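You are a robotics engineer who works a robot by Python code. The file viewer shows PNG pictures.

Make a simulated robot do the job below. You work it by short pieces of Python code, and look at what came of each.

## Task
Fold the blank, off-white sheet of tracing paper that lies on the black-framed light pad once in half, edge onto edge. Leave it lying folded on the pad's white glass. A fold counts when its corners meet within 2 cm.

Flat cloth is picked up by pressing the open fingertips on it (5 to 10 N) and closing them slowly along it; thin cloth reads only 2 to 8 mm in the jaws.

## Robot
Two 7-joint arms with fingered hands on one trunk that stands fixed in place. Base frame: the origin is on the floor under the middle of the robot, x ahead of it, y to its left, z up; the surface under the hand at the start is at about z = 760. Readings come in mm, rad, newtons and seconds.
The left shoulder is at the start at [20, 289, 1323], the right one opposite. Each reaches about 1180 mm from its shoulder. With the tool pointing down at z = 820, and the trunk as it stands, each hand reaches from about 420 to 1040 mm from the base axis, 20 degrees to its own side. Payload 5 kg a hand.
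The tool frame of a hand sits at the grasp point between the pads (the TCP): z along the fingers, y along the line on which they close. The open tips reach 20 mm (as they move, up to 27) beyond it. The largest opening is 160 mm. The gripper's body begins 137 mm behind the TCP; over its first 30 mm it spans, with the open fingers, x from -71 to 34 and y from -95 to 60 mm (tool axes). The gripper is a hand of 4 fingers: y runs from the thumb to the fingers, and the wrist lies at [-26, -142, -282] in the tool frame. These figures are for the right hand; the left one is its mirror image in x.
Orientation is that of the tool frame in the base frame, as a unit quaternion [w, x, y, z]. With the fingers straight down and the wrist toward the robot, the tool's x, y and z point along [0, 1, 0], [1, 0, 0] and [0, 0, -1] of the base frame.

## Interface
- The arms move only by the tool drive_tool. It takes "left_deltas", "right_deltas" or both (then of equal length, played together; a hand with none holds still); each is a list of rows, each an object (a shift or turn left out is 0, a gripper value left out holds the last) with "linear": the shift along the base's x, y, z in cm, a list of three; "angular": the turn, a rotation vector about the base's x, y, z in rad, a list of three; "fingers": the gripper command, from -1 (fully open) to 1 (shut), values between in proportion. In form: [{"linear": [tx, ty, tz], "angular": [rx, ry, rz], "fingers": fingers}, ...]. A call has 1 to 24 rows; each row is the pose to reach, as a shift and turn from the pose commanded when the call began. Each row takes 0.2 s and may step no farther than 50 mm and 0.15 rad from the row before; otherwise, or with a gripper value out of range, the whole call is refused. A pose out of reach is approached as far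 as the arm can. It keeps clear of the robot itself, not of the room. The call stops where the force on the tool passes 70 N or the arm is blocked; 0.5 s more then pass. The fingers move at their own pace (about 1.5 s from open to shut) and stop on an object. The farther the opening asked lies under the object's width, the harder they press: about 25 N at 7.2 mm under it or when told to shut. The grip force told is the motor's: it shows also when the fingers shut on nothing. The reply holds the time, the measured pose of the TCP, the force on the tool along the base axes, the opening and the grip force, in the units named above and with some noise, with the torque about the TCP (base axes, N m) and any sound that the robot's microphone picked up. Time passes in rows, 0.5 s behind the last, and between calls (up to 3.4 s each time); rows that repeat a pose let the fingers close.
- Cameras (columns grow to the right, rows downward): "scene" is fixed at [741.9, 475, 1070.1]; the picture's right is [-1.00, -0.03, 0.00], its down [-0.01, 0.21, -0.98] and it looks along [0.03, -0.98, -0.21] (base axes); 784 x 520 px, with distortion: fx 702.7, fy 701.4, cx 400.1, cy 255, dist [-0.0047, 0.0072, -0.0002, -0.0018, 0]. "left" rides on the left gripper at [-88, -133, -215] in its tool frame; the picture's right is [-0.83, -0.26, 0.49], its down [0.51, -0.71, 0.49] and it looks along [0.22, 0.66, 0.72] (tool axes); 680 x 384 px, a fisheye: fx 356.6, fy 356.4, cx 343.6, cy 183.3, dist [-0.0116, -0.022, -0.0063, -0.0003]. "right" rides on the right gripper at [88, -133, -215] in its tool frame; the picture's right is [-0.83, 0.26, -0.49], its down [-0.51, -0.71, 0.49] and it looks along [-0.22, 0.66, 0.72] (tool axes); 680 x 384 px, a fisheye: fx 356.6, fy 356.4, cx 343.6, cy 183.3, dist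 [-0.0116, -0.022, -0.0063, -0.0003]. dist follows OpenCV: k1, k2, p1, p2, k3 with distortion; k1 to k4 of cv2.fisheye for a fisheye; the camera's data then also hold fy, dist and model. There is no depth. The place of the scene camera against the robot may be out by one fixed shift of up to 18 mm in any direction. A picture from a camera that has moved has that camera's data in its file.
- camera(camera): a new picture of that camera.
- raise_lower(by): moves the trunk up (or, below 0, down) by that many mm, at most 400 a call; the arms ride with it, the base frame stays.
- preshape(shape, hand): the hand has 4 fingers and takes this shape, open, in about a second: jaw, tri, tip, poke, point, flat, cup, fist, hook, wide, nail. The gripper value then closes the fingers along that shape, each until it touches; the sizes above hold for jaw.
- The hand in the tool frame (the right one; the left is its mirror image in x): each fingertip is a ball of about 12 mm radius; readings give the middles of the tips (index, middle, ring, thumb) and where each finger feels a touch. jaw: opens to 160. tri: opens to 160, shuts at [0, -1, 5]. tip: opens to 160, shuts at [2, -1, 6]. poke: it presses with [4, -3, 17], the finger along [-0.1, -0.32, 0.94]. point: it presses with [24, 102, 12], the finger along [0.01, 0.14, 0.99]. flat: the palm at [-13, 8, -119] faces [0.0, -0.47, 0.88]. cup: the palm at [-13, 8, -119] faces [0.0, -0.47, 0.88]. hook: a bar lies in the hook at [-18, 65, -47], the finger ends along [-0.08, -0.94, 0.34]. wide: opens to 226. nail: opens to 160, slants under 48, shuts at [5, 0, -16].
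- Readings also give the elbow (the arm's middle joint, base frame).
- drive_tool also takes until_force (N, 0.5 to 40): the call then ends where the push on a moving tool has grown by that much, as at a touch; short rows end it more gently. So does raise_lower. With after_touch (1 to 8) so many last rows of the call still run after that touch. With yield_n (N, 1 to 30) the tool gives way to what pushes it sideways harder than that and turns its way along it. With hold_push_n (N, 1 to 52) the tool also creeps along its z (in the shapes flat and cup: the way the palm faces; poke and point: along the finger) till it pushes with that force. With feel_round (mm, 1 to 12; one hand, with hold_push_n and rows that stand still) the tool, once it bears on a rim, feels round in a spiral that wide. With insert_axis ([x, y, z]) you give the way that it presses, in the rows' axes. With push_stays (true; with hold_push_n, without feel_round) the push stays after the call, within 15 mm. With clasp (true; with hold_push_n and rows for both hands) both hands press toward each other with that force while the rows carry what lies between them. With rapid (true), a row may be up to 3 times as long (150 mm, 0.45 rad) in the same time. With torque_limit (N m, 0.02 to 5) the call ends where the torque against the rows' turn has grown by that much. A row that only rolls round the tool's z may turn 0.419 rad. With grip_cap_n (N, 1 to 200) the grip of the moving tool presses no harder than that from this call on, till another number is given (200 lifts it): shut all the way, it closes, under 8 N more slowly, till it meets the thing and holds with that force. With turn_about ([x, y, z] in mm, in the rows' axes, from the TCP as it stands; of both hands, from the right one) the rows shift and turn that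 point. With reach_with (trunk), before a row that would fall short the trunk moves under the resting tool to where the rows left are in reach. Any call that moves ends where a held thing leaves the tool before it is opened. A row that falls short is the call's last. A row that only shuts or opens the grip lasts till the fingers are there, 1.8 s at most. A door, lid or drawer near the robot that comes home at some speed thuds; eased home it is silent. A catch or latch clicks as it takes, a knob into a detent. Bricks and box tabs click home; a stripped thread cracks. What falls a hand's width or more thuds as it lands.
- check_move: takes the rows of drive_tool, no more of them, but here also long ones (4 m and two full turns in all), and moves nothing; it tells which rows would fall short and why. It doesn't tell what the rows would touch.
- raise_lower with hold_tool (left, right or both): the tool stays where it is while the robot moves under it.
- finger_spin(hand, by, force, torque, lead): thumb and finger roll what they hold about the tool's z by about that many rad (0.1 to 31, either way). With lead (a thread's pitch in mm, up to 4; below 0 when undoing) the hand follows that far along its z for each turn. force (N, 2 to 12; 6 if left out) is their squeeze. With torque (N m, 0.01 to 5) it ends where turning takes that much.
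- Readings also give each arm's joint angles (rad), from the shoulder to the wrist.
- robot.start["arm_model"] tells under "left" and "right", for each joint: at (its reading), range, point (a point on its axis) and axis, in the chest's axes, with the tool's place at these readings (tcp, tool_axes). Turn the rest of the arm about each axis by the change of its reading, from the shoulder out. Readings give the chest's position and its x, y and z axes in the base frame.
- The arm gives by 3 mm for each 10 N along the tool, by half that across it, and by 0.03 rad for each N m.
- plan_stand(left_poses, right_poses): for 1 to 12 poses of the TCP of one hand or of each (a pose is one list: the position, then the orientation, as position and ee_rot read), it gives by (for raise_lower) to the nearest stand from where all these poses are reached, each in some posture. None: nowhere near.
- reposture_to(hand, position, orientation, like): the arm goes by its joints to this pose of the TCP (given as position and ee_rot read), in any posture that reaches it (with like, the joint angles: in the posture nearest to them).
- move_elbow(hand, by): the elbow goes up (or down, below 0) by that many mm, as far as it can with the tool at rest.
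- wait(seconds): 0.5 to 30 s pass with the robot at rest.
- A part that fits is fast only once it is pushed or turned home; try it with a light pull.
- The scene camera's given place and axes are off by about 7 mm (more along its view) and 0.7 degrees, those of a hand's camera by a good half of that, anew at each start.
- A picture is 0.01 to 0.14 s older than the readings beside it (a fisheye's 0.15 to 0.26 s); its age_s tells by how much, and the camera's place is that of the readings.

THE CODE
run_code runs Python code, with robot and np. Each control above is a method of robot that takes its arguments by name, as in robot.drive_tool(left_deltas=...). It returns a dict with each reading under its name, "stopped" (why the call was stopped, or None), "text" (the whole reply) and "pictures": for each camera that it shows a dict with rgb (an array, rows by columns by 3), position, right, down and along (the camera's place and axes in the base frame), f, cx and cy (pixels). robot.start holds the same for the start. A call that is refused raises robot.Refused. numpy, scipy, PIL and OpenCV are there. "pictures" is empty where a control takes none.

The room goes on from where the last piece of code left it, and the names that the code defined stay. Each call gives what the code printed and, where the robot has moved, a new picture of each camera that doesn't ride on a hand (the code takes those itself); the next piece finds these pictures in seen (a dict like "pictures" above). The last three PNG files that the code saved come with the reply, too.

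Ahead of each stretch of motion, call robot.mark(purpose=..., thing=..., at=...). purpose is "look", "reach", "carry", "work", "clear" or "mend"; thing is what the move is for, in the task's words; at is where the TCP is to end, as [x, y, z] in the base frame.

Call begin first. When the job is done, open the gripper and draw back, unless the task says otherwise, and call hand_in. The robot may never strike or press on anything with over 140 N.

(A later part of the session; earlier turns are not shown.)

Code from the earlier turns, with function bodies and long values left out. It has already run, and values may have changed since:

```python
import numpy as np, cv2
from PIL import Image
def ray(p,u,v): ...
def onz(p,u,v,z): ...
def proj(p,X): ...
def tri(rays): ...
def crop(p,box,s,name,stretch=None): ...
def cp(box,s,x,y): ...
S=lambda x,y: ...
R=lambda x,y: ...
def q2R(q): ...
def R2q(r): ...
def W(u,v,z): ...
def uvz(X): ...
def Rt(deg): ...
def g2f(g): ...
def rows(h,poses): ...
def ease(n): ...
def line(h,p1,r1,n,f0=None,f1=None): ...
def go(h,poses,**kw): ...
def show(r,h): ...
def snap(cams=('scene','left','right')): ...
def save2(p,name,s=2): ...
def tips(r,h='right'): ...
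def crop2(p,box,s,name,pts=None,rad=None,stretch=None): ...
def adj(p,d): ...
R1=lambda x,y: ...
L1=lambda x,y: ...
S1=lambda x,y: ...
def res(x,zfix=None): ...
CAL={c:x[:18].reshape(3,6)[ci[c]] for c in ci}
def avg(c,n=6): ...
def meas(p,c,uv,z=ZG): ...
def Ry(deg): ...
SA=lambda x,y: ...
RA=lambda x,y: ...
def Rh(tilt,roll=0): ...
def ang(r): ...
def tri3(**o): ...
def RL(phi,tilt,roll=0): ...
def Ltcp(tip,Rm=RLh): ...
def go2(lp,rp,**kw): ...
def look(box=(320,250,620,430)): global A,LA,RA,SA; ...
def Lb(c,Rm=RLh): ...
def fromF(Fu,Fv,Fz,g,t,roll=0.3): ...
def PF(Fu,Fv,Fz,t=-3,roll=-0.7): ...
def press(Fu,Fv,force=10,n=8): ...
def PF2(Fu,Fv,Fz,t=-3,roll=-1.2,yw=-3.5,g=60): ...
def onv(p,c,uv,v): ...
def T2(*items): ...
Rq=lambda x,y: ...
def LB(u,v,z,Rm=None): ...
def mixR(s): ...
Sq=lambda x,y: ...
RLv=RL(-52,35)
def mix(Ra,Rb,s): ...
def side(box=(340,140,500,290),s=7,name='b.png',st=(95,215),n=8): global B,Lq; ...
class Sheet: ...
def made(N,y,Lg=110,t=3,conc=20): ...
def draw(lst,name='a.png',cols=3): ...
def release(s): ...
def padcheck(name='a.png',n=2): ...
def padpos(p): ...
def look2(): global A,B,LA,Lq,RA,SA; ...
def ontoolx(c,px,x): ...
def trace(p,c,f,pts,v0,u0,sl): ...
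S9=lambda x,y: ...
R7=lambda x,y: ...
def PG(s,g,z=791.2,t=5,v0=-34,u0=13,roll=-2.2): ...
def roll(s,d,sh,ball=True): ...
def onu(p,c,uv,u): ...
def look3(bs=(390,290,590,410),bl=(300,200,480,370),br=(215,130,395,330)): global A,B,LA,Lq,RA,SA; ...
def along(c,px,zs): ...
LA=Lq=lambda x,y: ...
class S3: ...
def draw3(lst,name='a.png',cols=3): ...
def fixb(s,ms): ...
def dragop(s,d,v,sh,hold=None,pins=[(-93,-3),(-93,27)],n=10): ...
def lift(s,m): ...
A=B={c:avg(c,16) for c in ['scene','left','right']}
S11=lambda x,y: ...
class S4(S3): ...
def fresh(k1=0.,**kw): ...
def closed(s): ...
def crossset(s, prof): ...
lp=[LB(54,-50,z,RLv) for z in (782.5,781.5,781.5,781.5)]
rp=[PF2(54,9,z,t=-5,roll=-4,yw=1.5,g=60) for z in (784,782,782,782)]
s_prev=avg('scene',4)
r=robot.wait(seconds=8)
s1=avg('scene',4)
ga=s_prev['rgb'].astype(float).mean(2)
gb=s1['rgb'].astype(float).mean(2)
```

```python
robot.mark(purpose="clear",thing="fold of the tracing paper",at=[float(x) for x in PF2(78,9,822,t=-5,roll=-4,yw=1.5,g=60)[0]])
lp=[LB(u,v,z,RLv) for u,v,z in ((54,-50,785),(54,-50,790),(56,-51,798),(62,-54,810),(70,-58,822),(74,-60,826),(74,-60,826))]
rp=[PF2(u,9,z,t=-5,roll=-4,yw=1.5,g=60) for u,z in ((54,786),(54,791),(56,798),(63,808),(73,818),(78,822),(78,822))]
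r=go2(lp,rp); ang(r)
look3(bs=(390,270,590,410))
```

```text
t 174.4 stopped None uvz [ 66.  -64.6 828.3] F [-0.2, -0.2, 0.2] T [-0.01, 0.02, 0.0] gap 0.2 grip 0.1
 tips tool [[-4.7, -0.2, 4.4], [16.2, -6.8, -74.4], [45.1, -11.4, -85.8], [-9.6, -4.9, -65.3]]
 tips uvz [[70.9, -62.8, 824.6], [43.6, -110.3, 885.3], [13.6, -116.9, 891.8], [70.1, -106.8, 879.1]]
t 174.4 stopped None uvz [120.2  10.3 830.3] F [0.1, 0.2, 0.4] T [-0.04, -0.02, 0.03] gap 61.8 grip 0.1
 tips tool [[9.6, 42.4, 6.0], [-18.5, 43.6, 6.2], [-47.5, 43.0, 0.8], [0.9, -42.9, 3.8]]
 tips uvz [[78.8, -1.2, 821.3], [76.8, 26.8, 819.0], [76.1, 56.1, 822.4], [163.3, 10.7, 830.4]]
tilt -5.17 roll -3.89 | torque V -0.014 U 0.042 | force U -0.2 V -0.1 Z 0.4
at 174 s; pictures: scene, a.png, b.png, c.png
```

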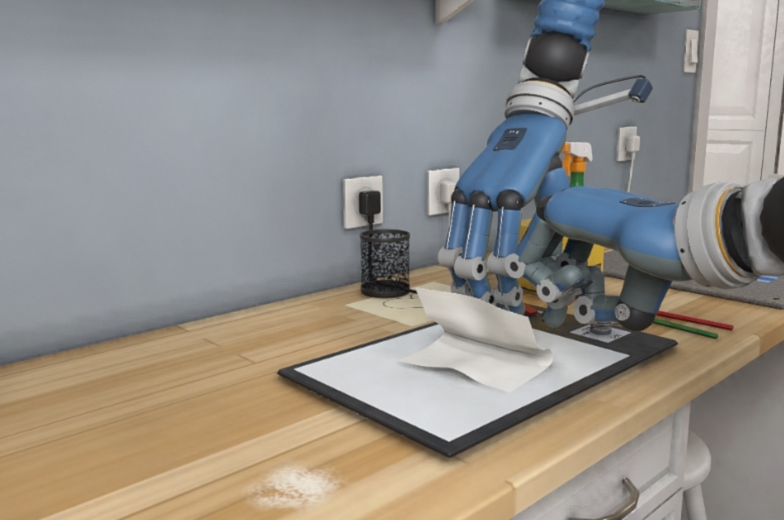

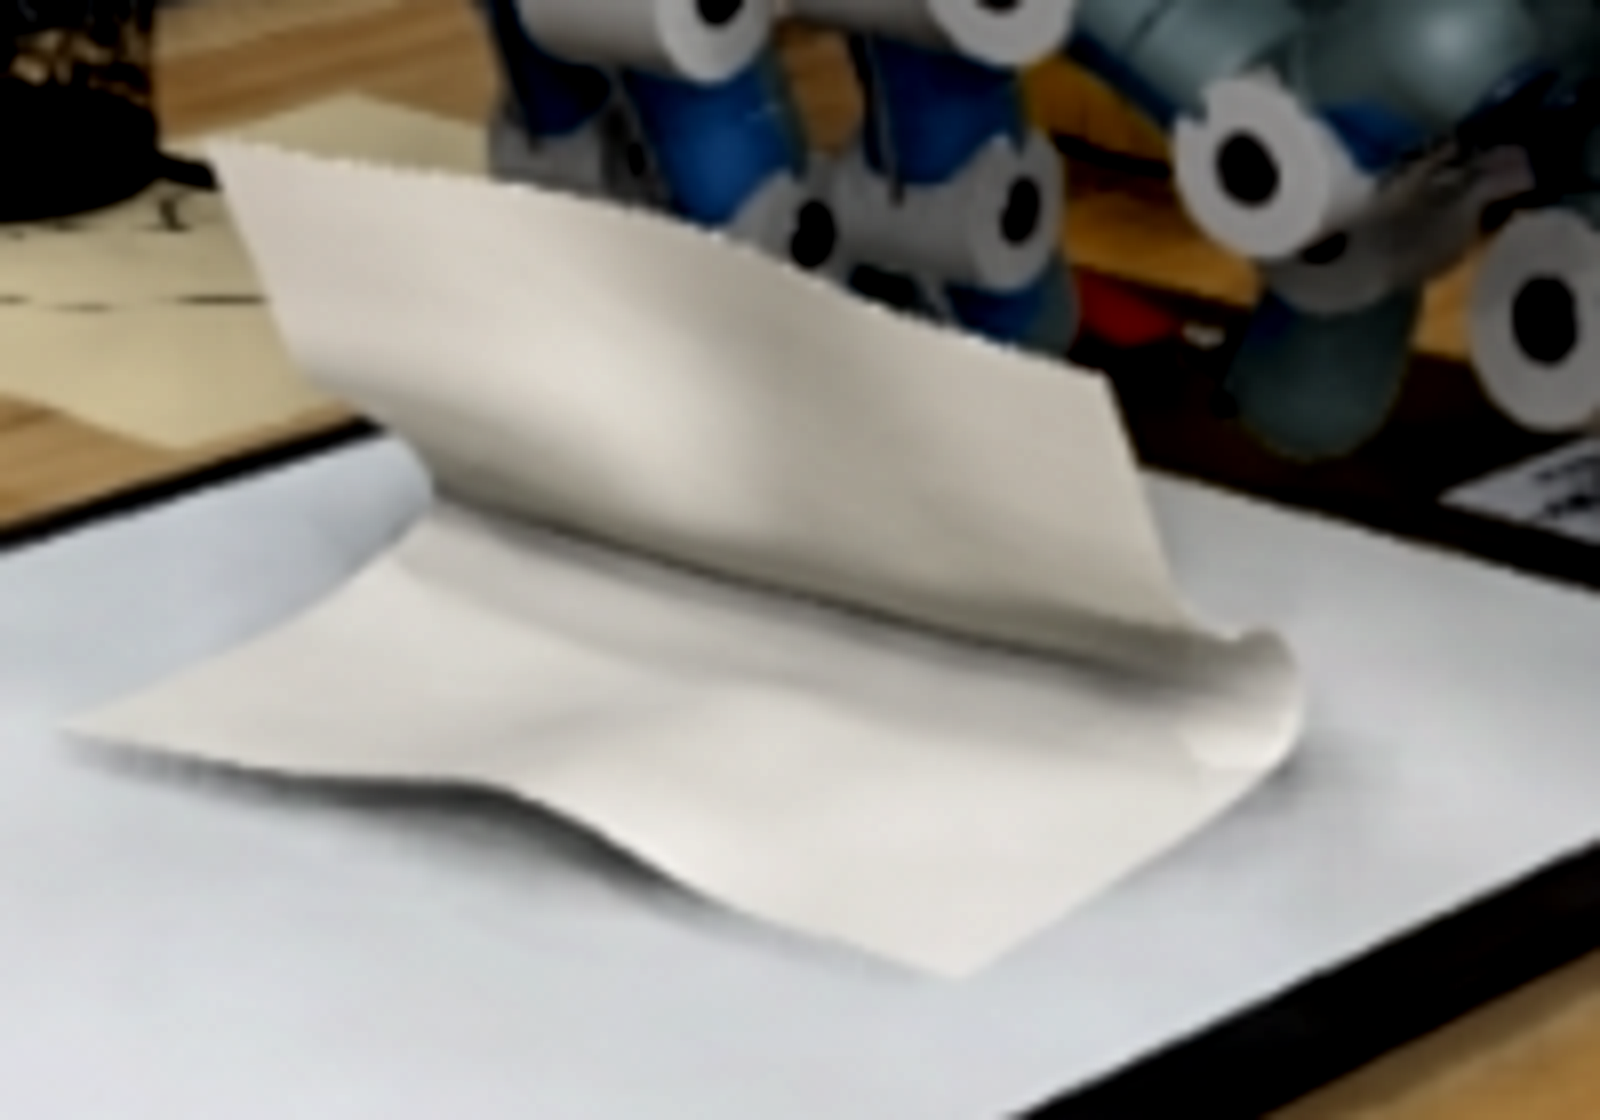

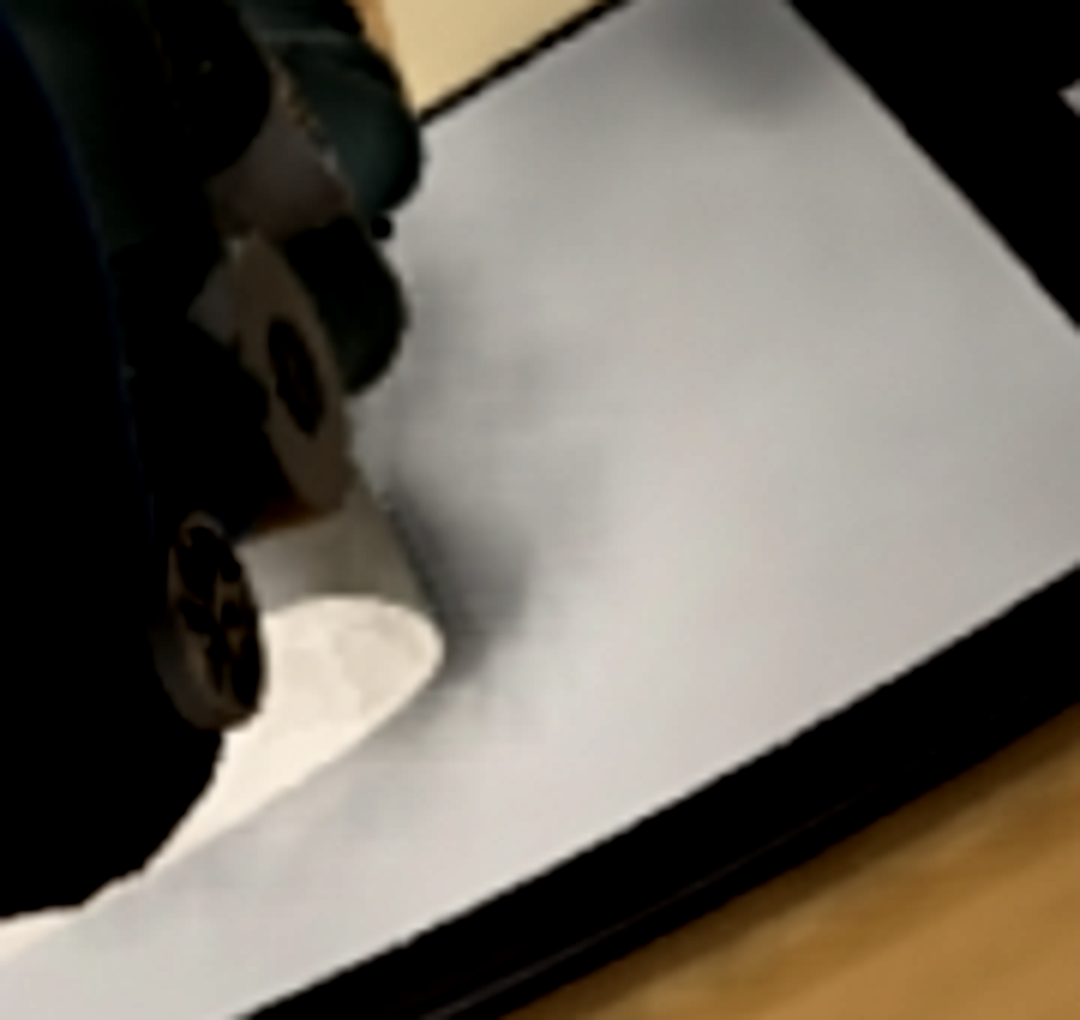

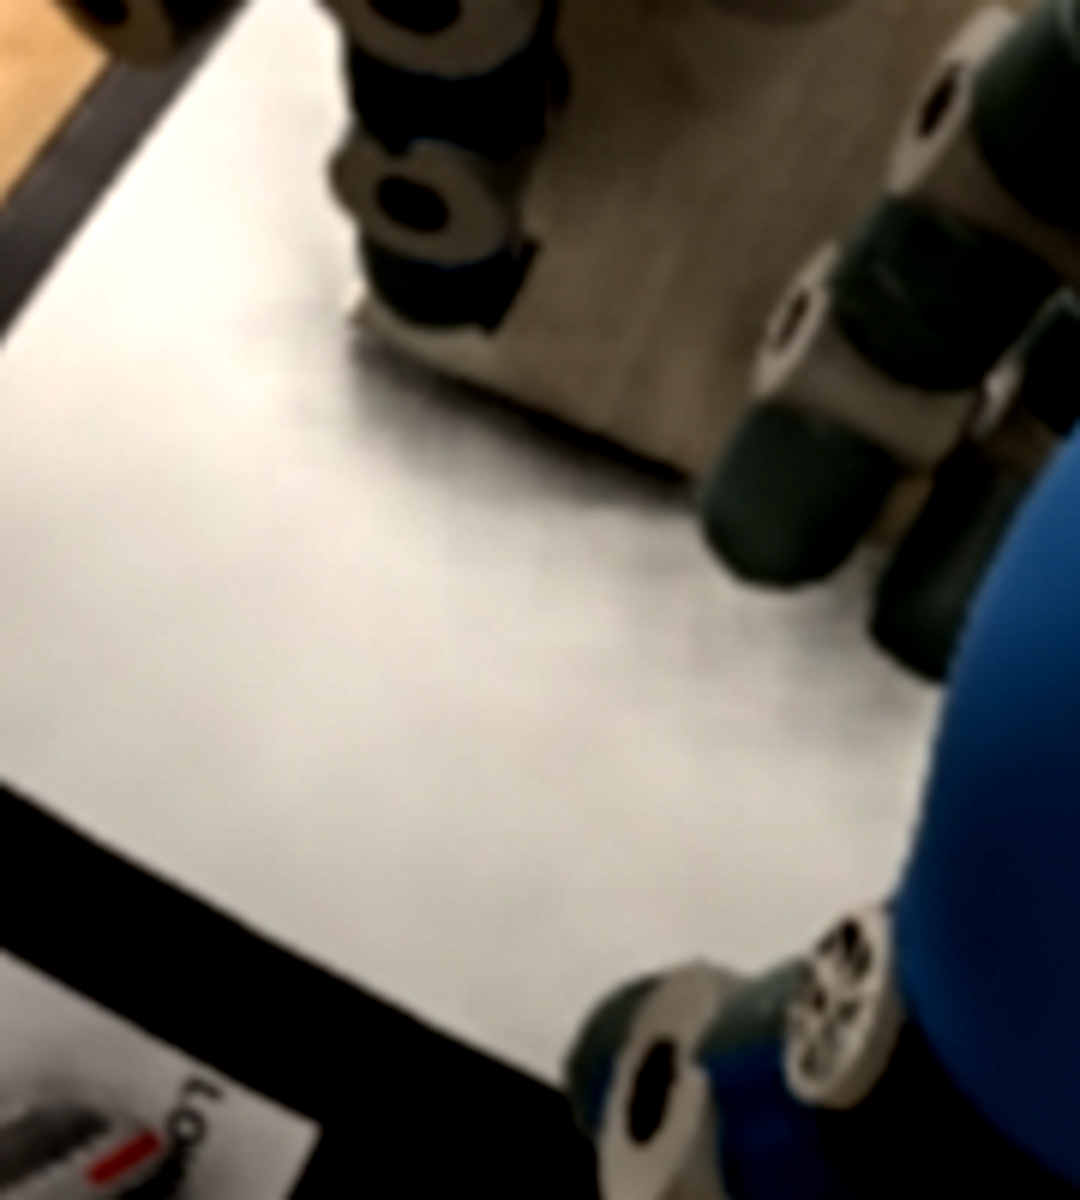

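```python
near=[(960,978),(1060,905),(1160,845),(1250,790),(1290,755),(1305,705),(1295,660),(1275,630),(1240,632),(1210,628),(1180,605),(1160,540),(1135,455),(1105,378)]
far=[(60,735),(160,690),(260,640),(340,590),(400,545),(435,505),(425,465),(370,420),(310,380),(275,310),(240,220),(210,148)]
for nm,pts,vs in (('near',near,(-70,-60)),('far',far,(79,85))):
    for v in vs:
        P=np.array([onv(A['scene'],'scene',SA(*xy),v) for xy in pts]); d=np.diff(P[:,[0,2]],axis=0); s=np.r_[0,np.cumsum(np.hypot(*d.T))]
        print(nm,v,'len',s[-1].round(1)); 
        for i in range(len(P)): print('  ',P[i,[0,2]],s[i].round(0), np.degrees(np.arctan2(d[i,1],d[i,0])).round(0) if i<len(d) else '')
for xy in [(90,910),(200,835),(300,765),(380,715),(425,680),(443,650),(430,618),(390,600),(340,596),(300,602),(265,612)]: print(xy,onv(A['left'],'left',LA(*xy),-68))
for c,n in (('left','b.png'),('right','c.png')):
    im=Image.fromarray(np.clip(A[c]['rgb'],0,255).astype(np.uint8)); im=im.resize((im.width*2,im.height*2),Image.BICUBIC); im.save(n)
s16=avg('scene',24); crop2(s16,(395,280,565,400),10,'a.png',stretch=(150,225))
```

```text
near -70 len 165.5
   [-18.  765.2] 0.0 10.0
   [  3.7 769.1] 22.0 5.0
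   [ 26.3 771.2] 45.0 6.0
   [ 47.4 773.3] 66.0 15.0
   [ 56.9 775.8] 76.0 64.0
   [ 60.1 782.4] 83.0 111.0
   [ 57.2 789.9] 91.0 132.0
   [ 51.9 795.7] 99.0 167.0
   [ 43.4 797.6] 108.0 162.0
   [ 36.1 800. ] 115.0 145.0
   [ 28.8 805.2] 124.0 116.0
   [ 23.6 815.7] 136.0 116.0
   [ 17.1 829.3] 151.0 121.0
   [  9.7 841.6] 166.0 
near -60 len 169.4
   [ -4.5 758. ] 0.0 10.0
   [ 17.6 762. ] 22.0 5.0
   [ 40.8 764.1] 46.0 6.0
   [ 62.4 766.3] 67.0 15.0
   [ 72.1 768.9] 78.0 64.0
   [ 75.4 775.7] 85.0 112.0
   [ 72.4 783.3] 93.0 132.0
   [ 67.  789.2] 101.0 167.0
   [ 58.3 791.2] 110.0 162.0
   [ 50.8 793.7] 118.0 145.0
   [ 43.3 799. ] 127.0 116.0
   [ 38.  809.8] 139.0 116.0
   [ 31.3 823.6] 155.0 121.0
   [ 23.7 836.3] 169.0 
far 79 len 170.3
   [-39.4 764.4] 0.0 4.0
   [-18.7 765.9] 21.0 6.0
   [  2.8 768.3] 42.0 11.0
   [ 20.5 771.9] 60.0 17.0
   [ 34.  775.9] 75.0 30.0
   [ 42.1 780.6] 84.0 109.0
   [ 39.7 787.7] 91.0 141.0
   [ 27. 798.] 108.0 145.0
   [ 13.6 807.4] 124.0 121.0
   [  5.9 820.2] 139.0 116.0
   [ -1.6 835.8] 156.0 117.0
   [ -8.  848.2] 170.0 
far 85 len 172.0
   [-33.7 761.2] 0.0 4.0
   [-12.7 762.8] 21.0 6.0
   [  9.  765.2] 43.0 11.0
   [ 26.8 768.8] 61.0 17.0
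   [ 40.5 772.9] 75.0 30.0
   [ 48.6 777.6] 85.0 108.0
   [ 46.2 784.8] 92.0 141.0
   [ 33.4 795.1] 109.0 145.0
   [ 19.9 804.7] 125.0 121.0
   [ 12.1 817.6] 140.0 116.0
   [  4.5 833.4] 158.0 117.0
   [ -1.9 845.9] 172.0 
(90, 910) [ -1.3 -68.  767.5]
(200, 835) [ 19.5 -68.  770.5]
(300, 765) [ 37.5 -68.  773.1]
(380, 715) [ 50.7 -68.  774.1]
(425, 680) [ 58.6 -68.  775.5]
(443, 650) [ 63.1 -68.  778.3]
(430, 618) [ 64.4 -68.  783.7]
(390, 600) [ 61.6 -68.  789.1]
(340, 596) [ 56.6 -68.  793.4]
(300, 602) [ 51.9 -68.  795.5]
(265, 612) [ 47.4 -68.  796.8]
at 174 s; pictures: b.png, c.png, a.png
```

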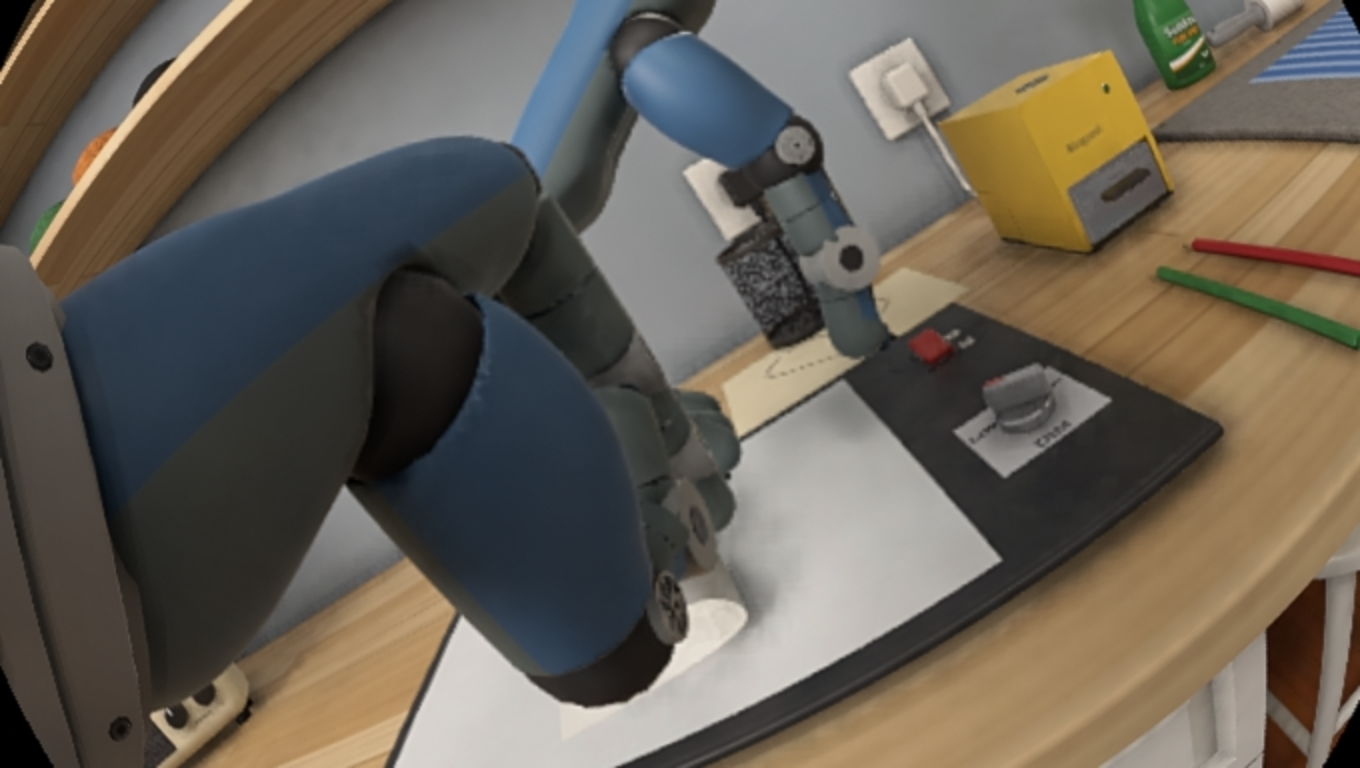

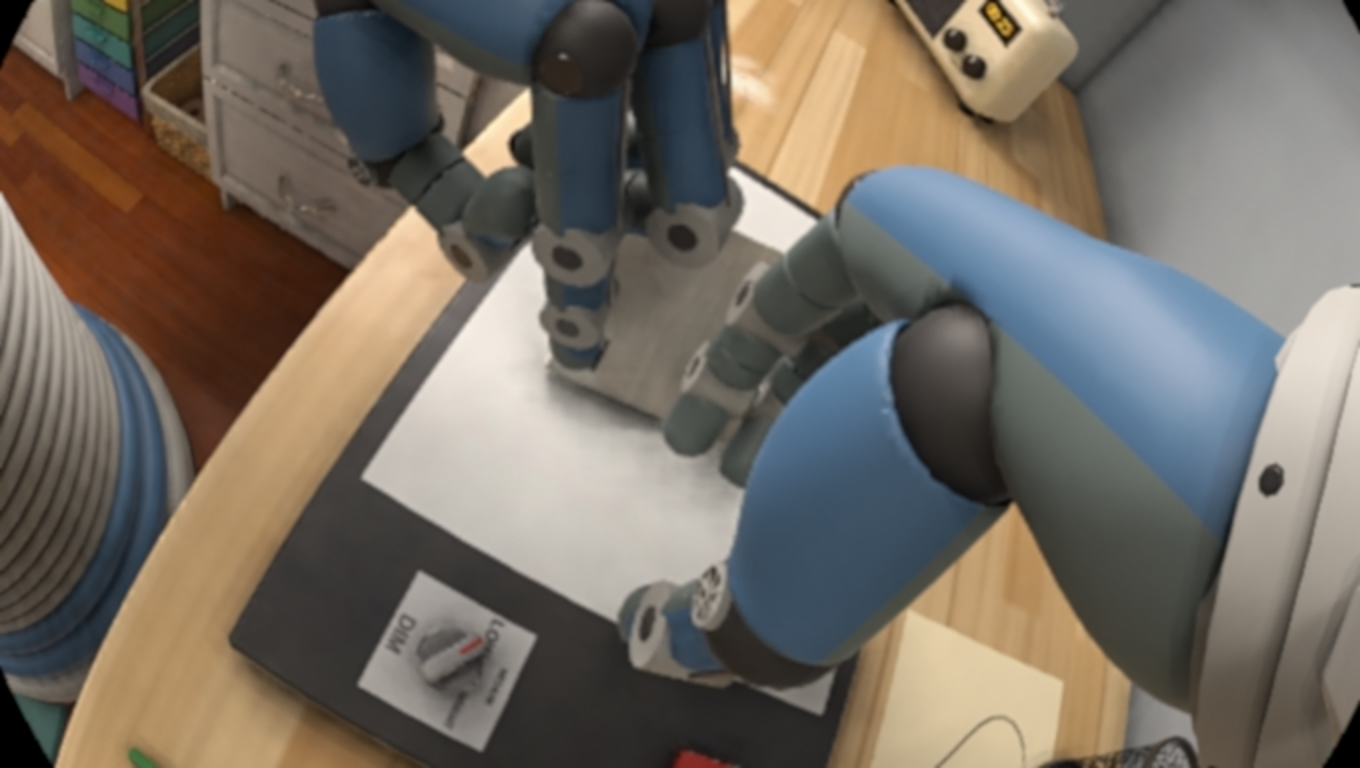

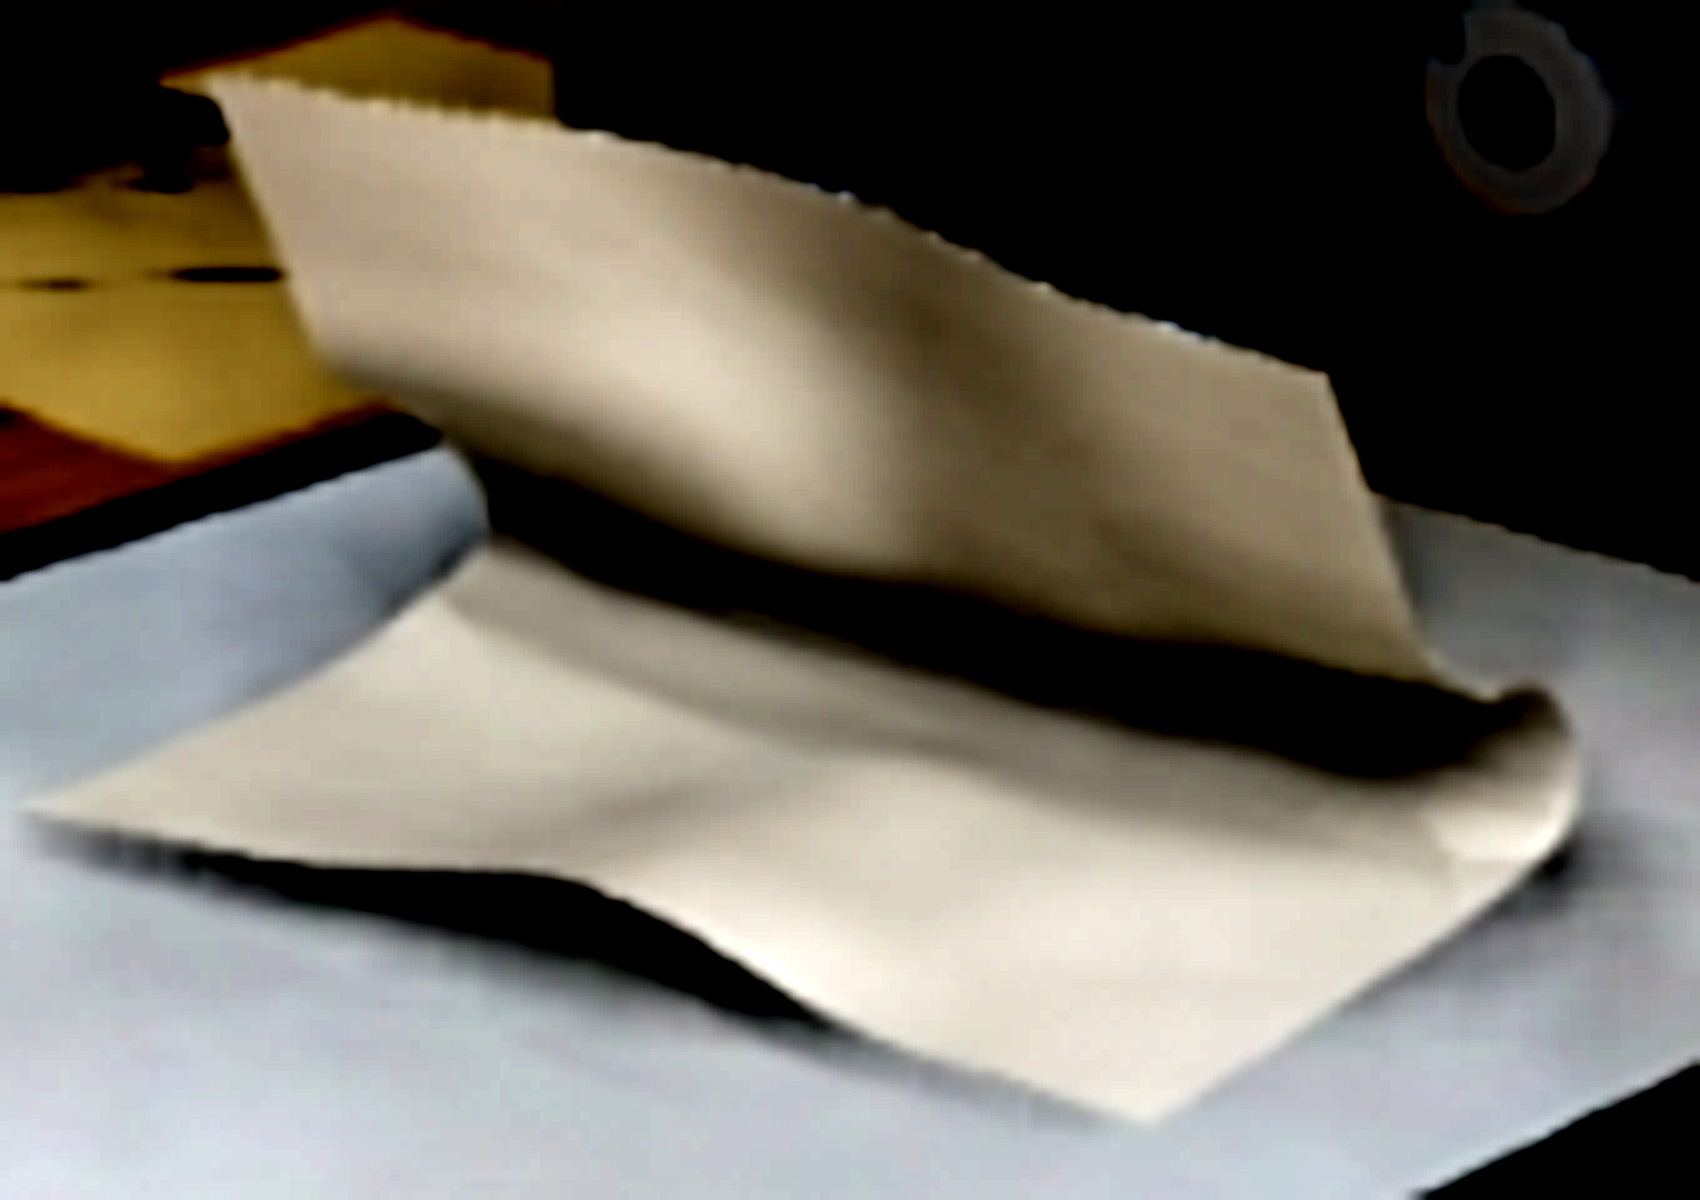

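```python
A={c:avg(c,24) for c in ['scene','left','right']}
bs=(515,308,565,395); bl=(270,270,390,380)
crop2(A['scene'],bs,14,'a.png',stretch=(130,225)); SA=lambda x,y:cp(bs,14,x,y)
crop2(A['left'],bl,11,'b.png',stretch=(130,235)); LA=lambda x,y:cp(bl,11,x,y)
br=(255,90,420,240); crop2(A['right'],br,8,'c.png',stretch=(50,200)); RA=lambda x,y:cp(br,8,x,y)
for c in A: print(c,uvz(A[c]['position']))
print(uvz(meas(A['scene'],'scene',cp((395,280,565,400),10,1150,1122))),uvz(meas(A['scene'],'scene',cp((395,280,565,400),10,20,805))))
```

```text
scene [-568.1 -495.4 1070.1]
left [ 123.  -306.2  927. ]
right [ 233.6  -58.1 1060.2]
[-31.7 -80.2 772.6] [-51.5  67.1 772.6]
at 174 s; pictures: a.png, b.png, c.png
```

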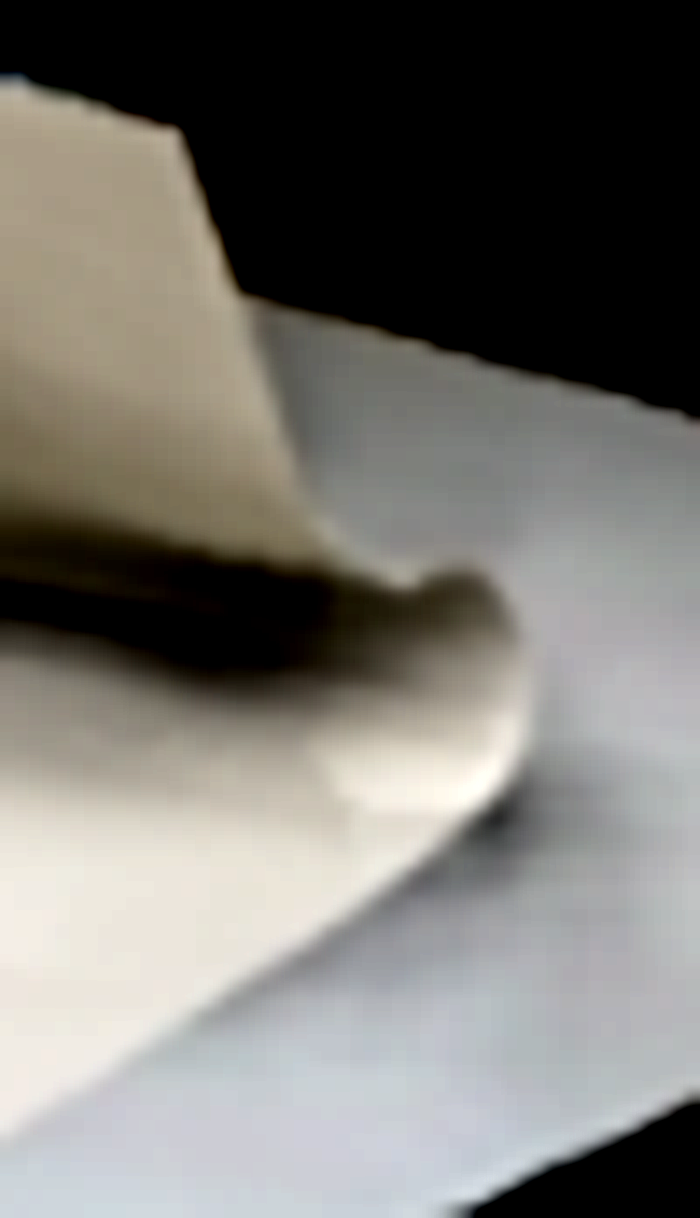

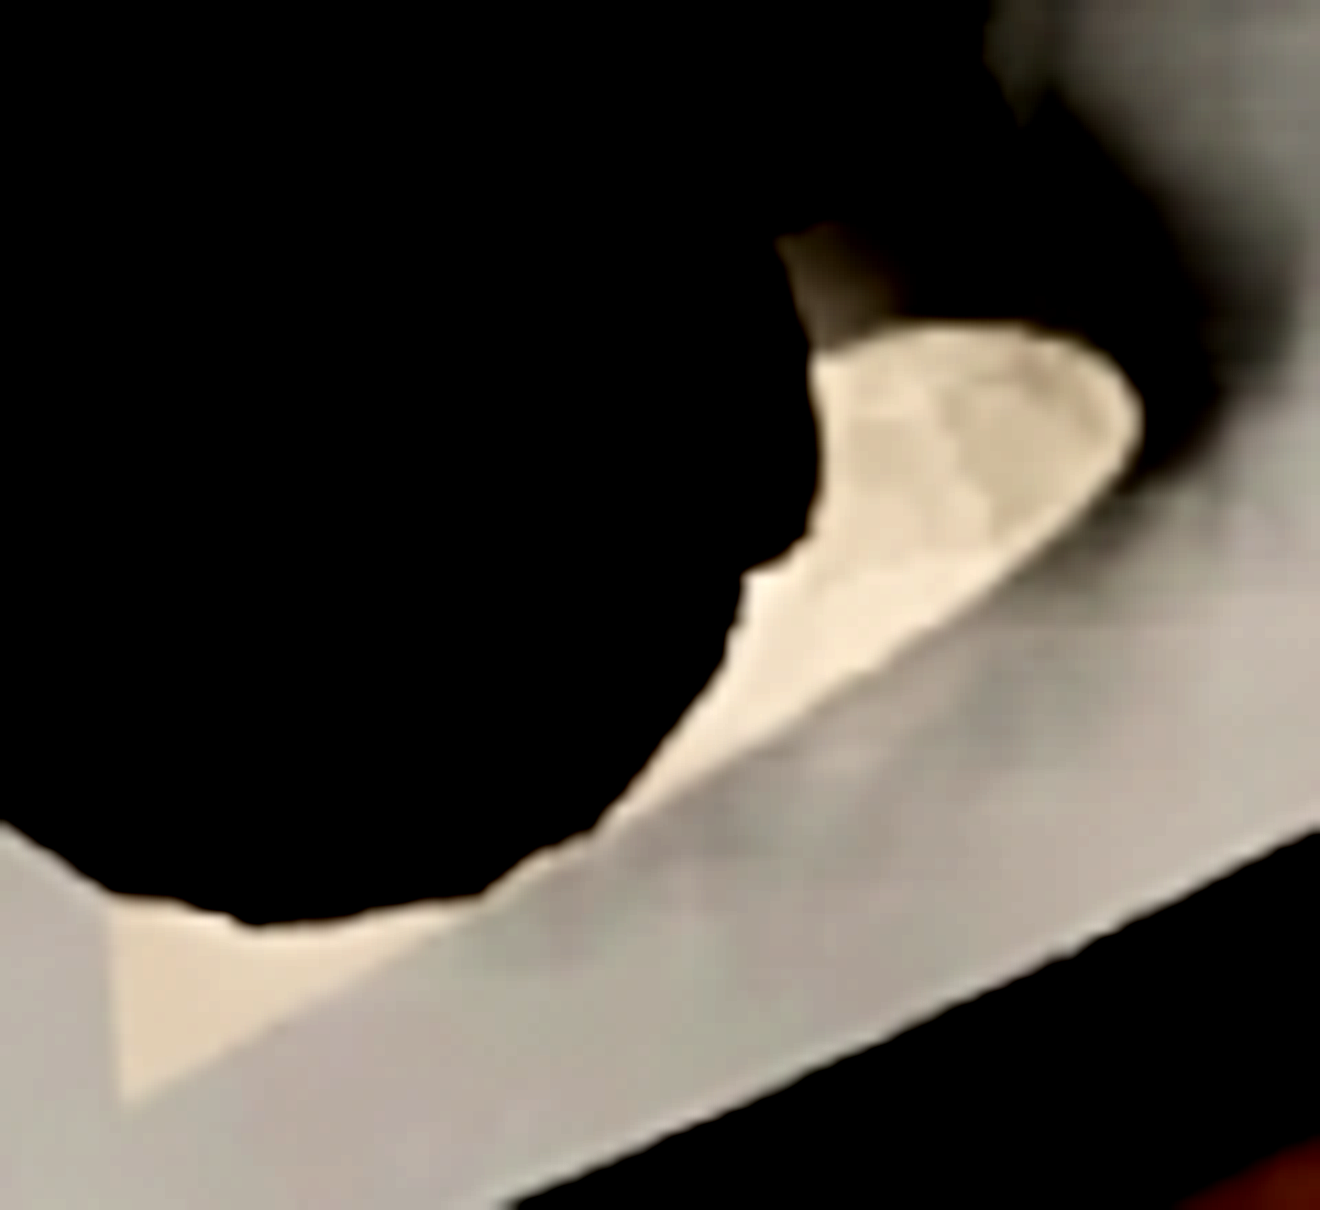

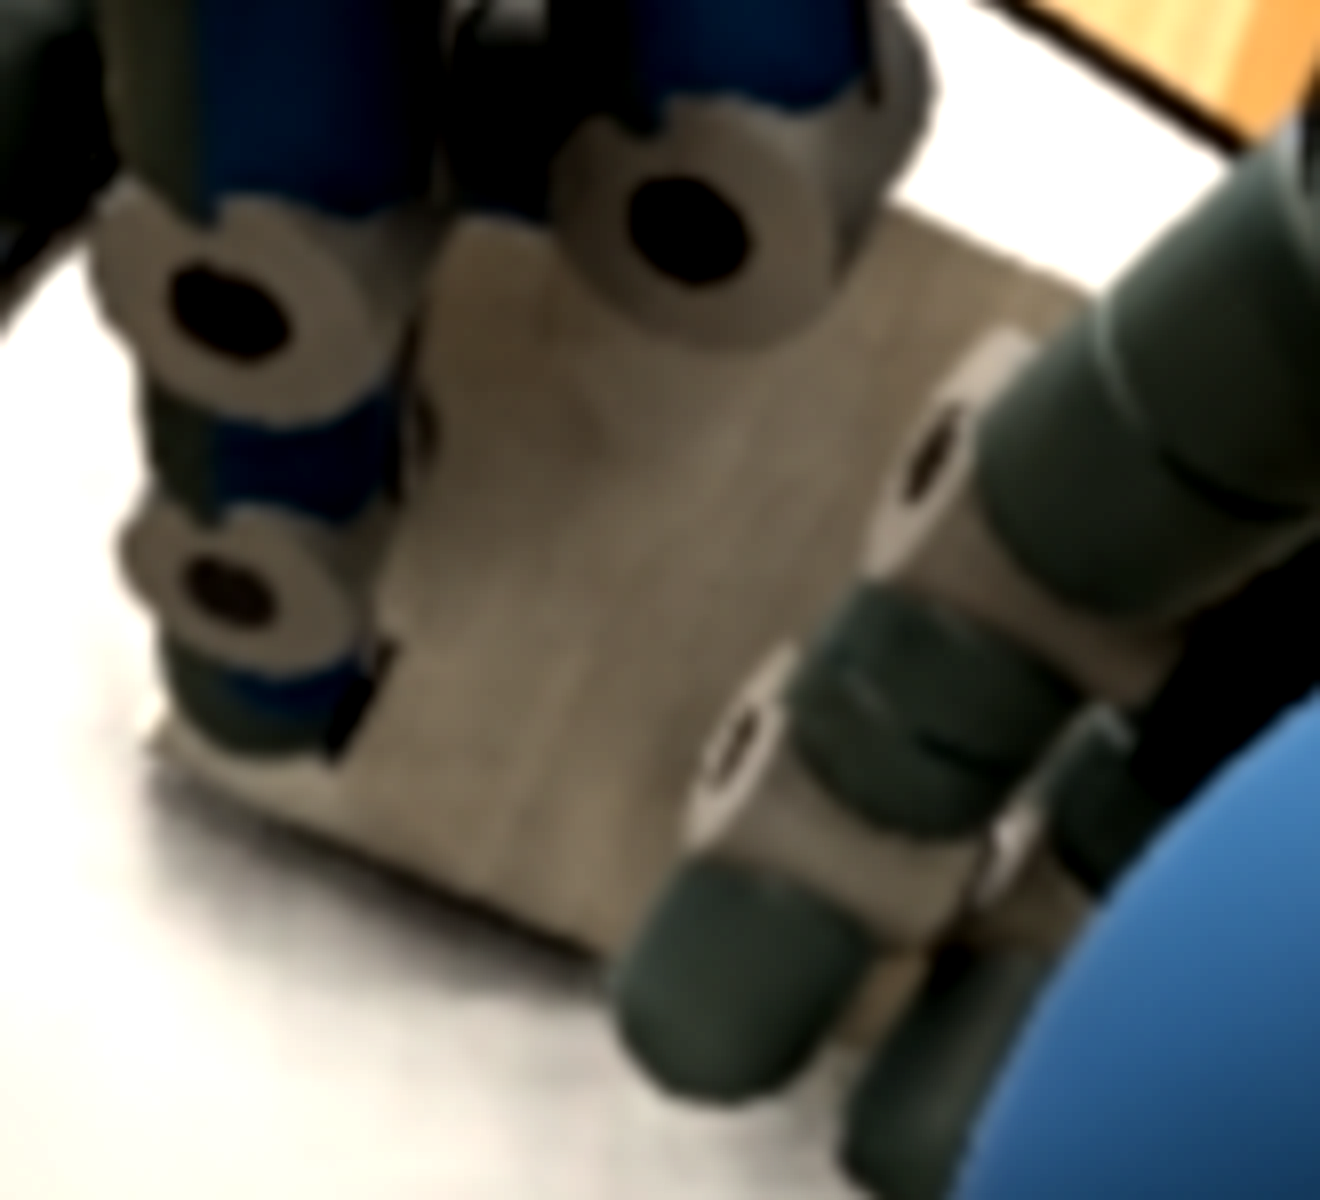

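```python
from scipy.interpolate import splprep,splev
Lp=np.array([(130,1108),(300,1015),(480,905),(700,775),(880,665),(1000,580),(1080,510),(1130,455),(1142,415),(1125,378),(1085,345),(1030,325),(960,320),(900,325),(830,352)],float)
Sp=np.array([(-200,1250),(0,1140),(200,1020),(400,880),(480,815),(525,760),(535,700),(522,640),(500,590),(475,565),(445,568),(415,585),(380,582),(340,555),(305,500),(275,410),(240,290),(180,130)],float)
tck,_=splprep(Sp.T,s=0,k=2); Sd=np.array(splev(np.linspace(0,1,600),tck)).T
Rs=[ray(adj(A['scene'],CAL['scene']),*SA(*q)) for q in Sd]
for q in Lp:
    rl=ray(adj(A['left'],CAL['left']),*LA(*q))
    sd=[]
    for o,d in Rs:
        n=np.cross(d,rl[1]); n/=np.linalg.norm(n); sd.append((o-rl[0])@n)
    sd=np.array(sd); idx=np.where(sd[:-1]*sd[1:]<=0)[0]
    if len(idx)==0: idx=[np.argmin(abs(sd))]
    print(q,[(uvz(tri([rl,Rs[i]])[0]).tolist(),Sd[i].round().tolist(),round(sd[i],1)) for i in idx])
```

```text
[ 130. 1108.] [([-32.4, -79.3, 771.8], [-85.0, 1188.0], np.float64(-0.0))]
[ 300. 1015.] [([-14.5, -79.9, 773.6], [70.0, 1100.0], np.float64(-0.0))]
[480. 905.] [([3.9, -80.5, 776.0], [224.0, 1005.0], np.float64(-0.0))]
[700. 775.] [([22.5, -76.2, 774.7], [320.0, 939.0], np.float64(-0.0))]
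[880. 665.] [([37.2, -72.0, 773.2], [384.0, 892.0], np.float64(-0.0))]
[1000.  580.] [([48.0, -70.4, 773.8], [447.0, 844.0], np.float64(-0.0))]
[1080.  510.] [([55.8, -69.7, 775.4], [497.0, 798.0], np.float64(-0.0))]
[1130.  455.] [([61.0, -68.7, 776.8], [524.0, 762.0], np.float64(-0.1))]
[1142.  415.] [([63.4, -67.9, 778.7], [534.0, 729.0], np.float64(-0.1))]
[1125.  378.] [([63.9, -67.4, 781.9], [534.0, 689.0], np.float64(-0.2))]
[1085.  345.] [([63.0, -66.9, 785.7], [524.0, 645.0], np.float64(-0.1))]
[1030.  325.] [([60.7, -67.0, 789.5], [510.0, 608.0], np.float64(-0.1))]
[960. 320.] [([57.0, -67.6, 793.1], [492.0, 578.0], np.float64(-0.0))]
[900. 325.] [([53.5, -68.0, 795.3], [472.0, 564.0], np.float64(-0.1)), ([52.5, -64.8, 793.7], [431.0, 576.0], np.float64(0.1)), ([52.0, -62.9, 792.5], [406.0, 586.0], np.float64(-0.1))]
[830. 352.] [([47.1, -64.5, 794.4], [388.0, 584.0], np.float64(-0.0))]
at 174 s; pictures: none, as the robot has not moved
```

```python
bs2=(395,280,475,372); crop2(A['scene'],bs2,13,'a.png',stretch=(110,225))
f10=lambda x,y:cp((395,280,565,400),10,x,y)
far=[(20,805),(150,745),(290,685),(390,625),(450,585),(488,540),(487,500),(465,462),(430,425),(380,395),(335,372),(305,320),(270,225),(240,150),(213,82)]
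trace(A['scene'],'scene',f10,far,67.1,-51.5,0.125)
near=[(1150,1122),(1300,1030),(1450,925),(1540,865),(1578,815),(1580,770),(1560,715),(1535,685),(1490,697),(1450,680),(1420,640),(1390,550),(1360,470),(1328,375)]
trace(A['scene'],'scene',f10,near,-80.2,-31.7,0.125)
```

```text
[-51.5  67.1   0. ] 0.0
[-27.5  70.1   0.2] 24.2
[-0.3 73.5 -0.1] 51.6
[20.  76.   1.8] 72.1
[32.5 77.6  3.6] 84.9
[40.5 78.6  7.3] 93.7
[40.2 78.5 12.7] 99.2
[35.5 77.9 18.9] 107.0
[28.1 77.  25.6] 117.0
[17.7 75.7 32.1] 129.3
[ 8.5 74.6 37.3] 139.9
[ 2.5 73.8 45.3] 150.0
[-4.4 73.  58.8] 165.2
[-10.2  72.2  69.4] 177.3
[-15.4  71.6  78.8] 188.0
[-31.7 -80.2   0. ] 0.0
[ -0.7 -76.3  -0.2] 31.2
[ 32.3 -72.2   1.2] 64.5
[ 53.2 -69.6   1.7] 85.6
[ 62.  -68.6   4.9] 95.0
[ 62.  -68.6  10.3] 100.4
[ 56.5 -69.2  18.5] 110.3
[ 50.1 -70.   23.8] 118.7
[ 39.5 -71.3  25.5] 129.5
[ 30.  -72.5  30.2] 140.1
[ 22.8 -73.4  36.8] 149.9
[ 15.2 -74.4  49. ] 164.3
[  8.  -75.3  59.9] 177.4
[  0.3 -76.2  72.2] 192.0
at 174 s; pictures: a.png
```

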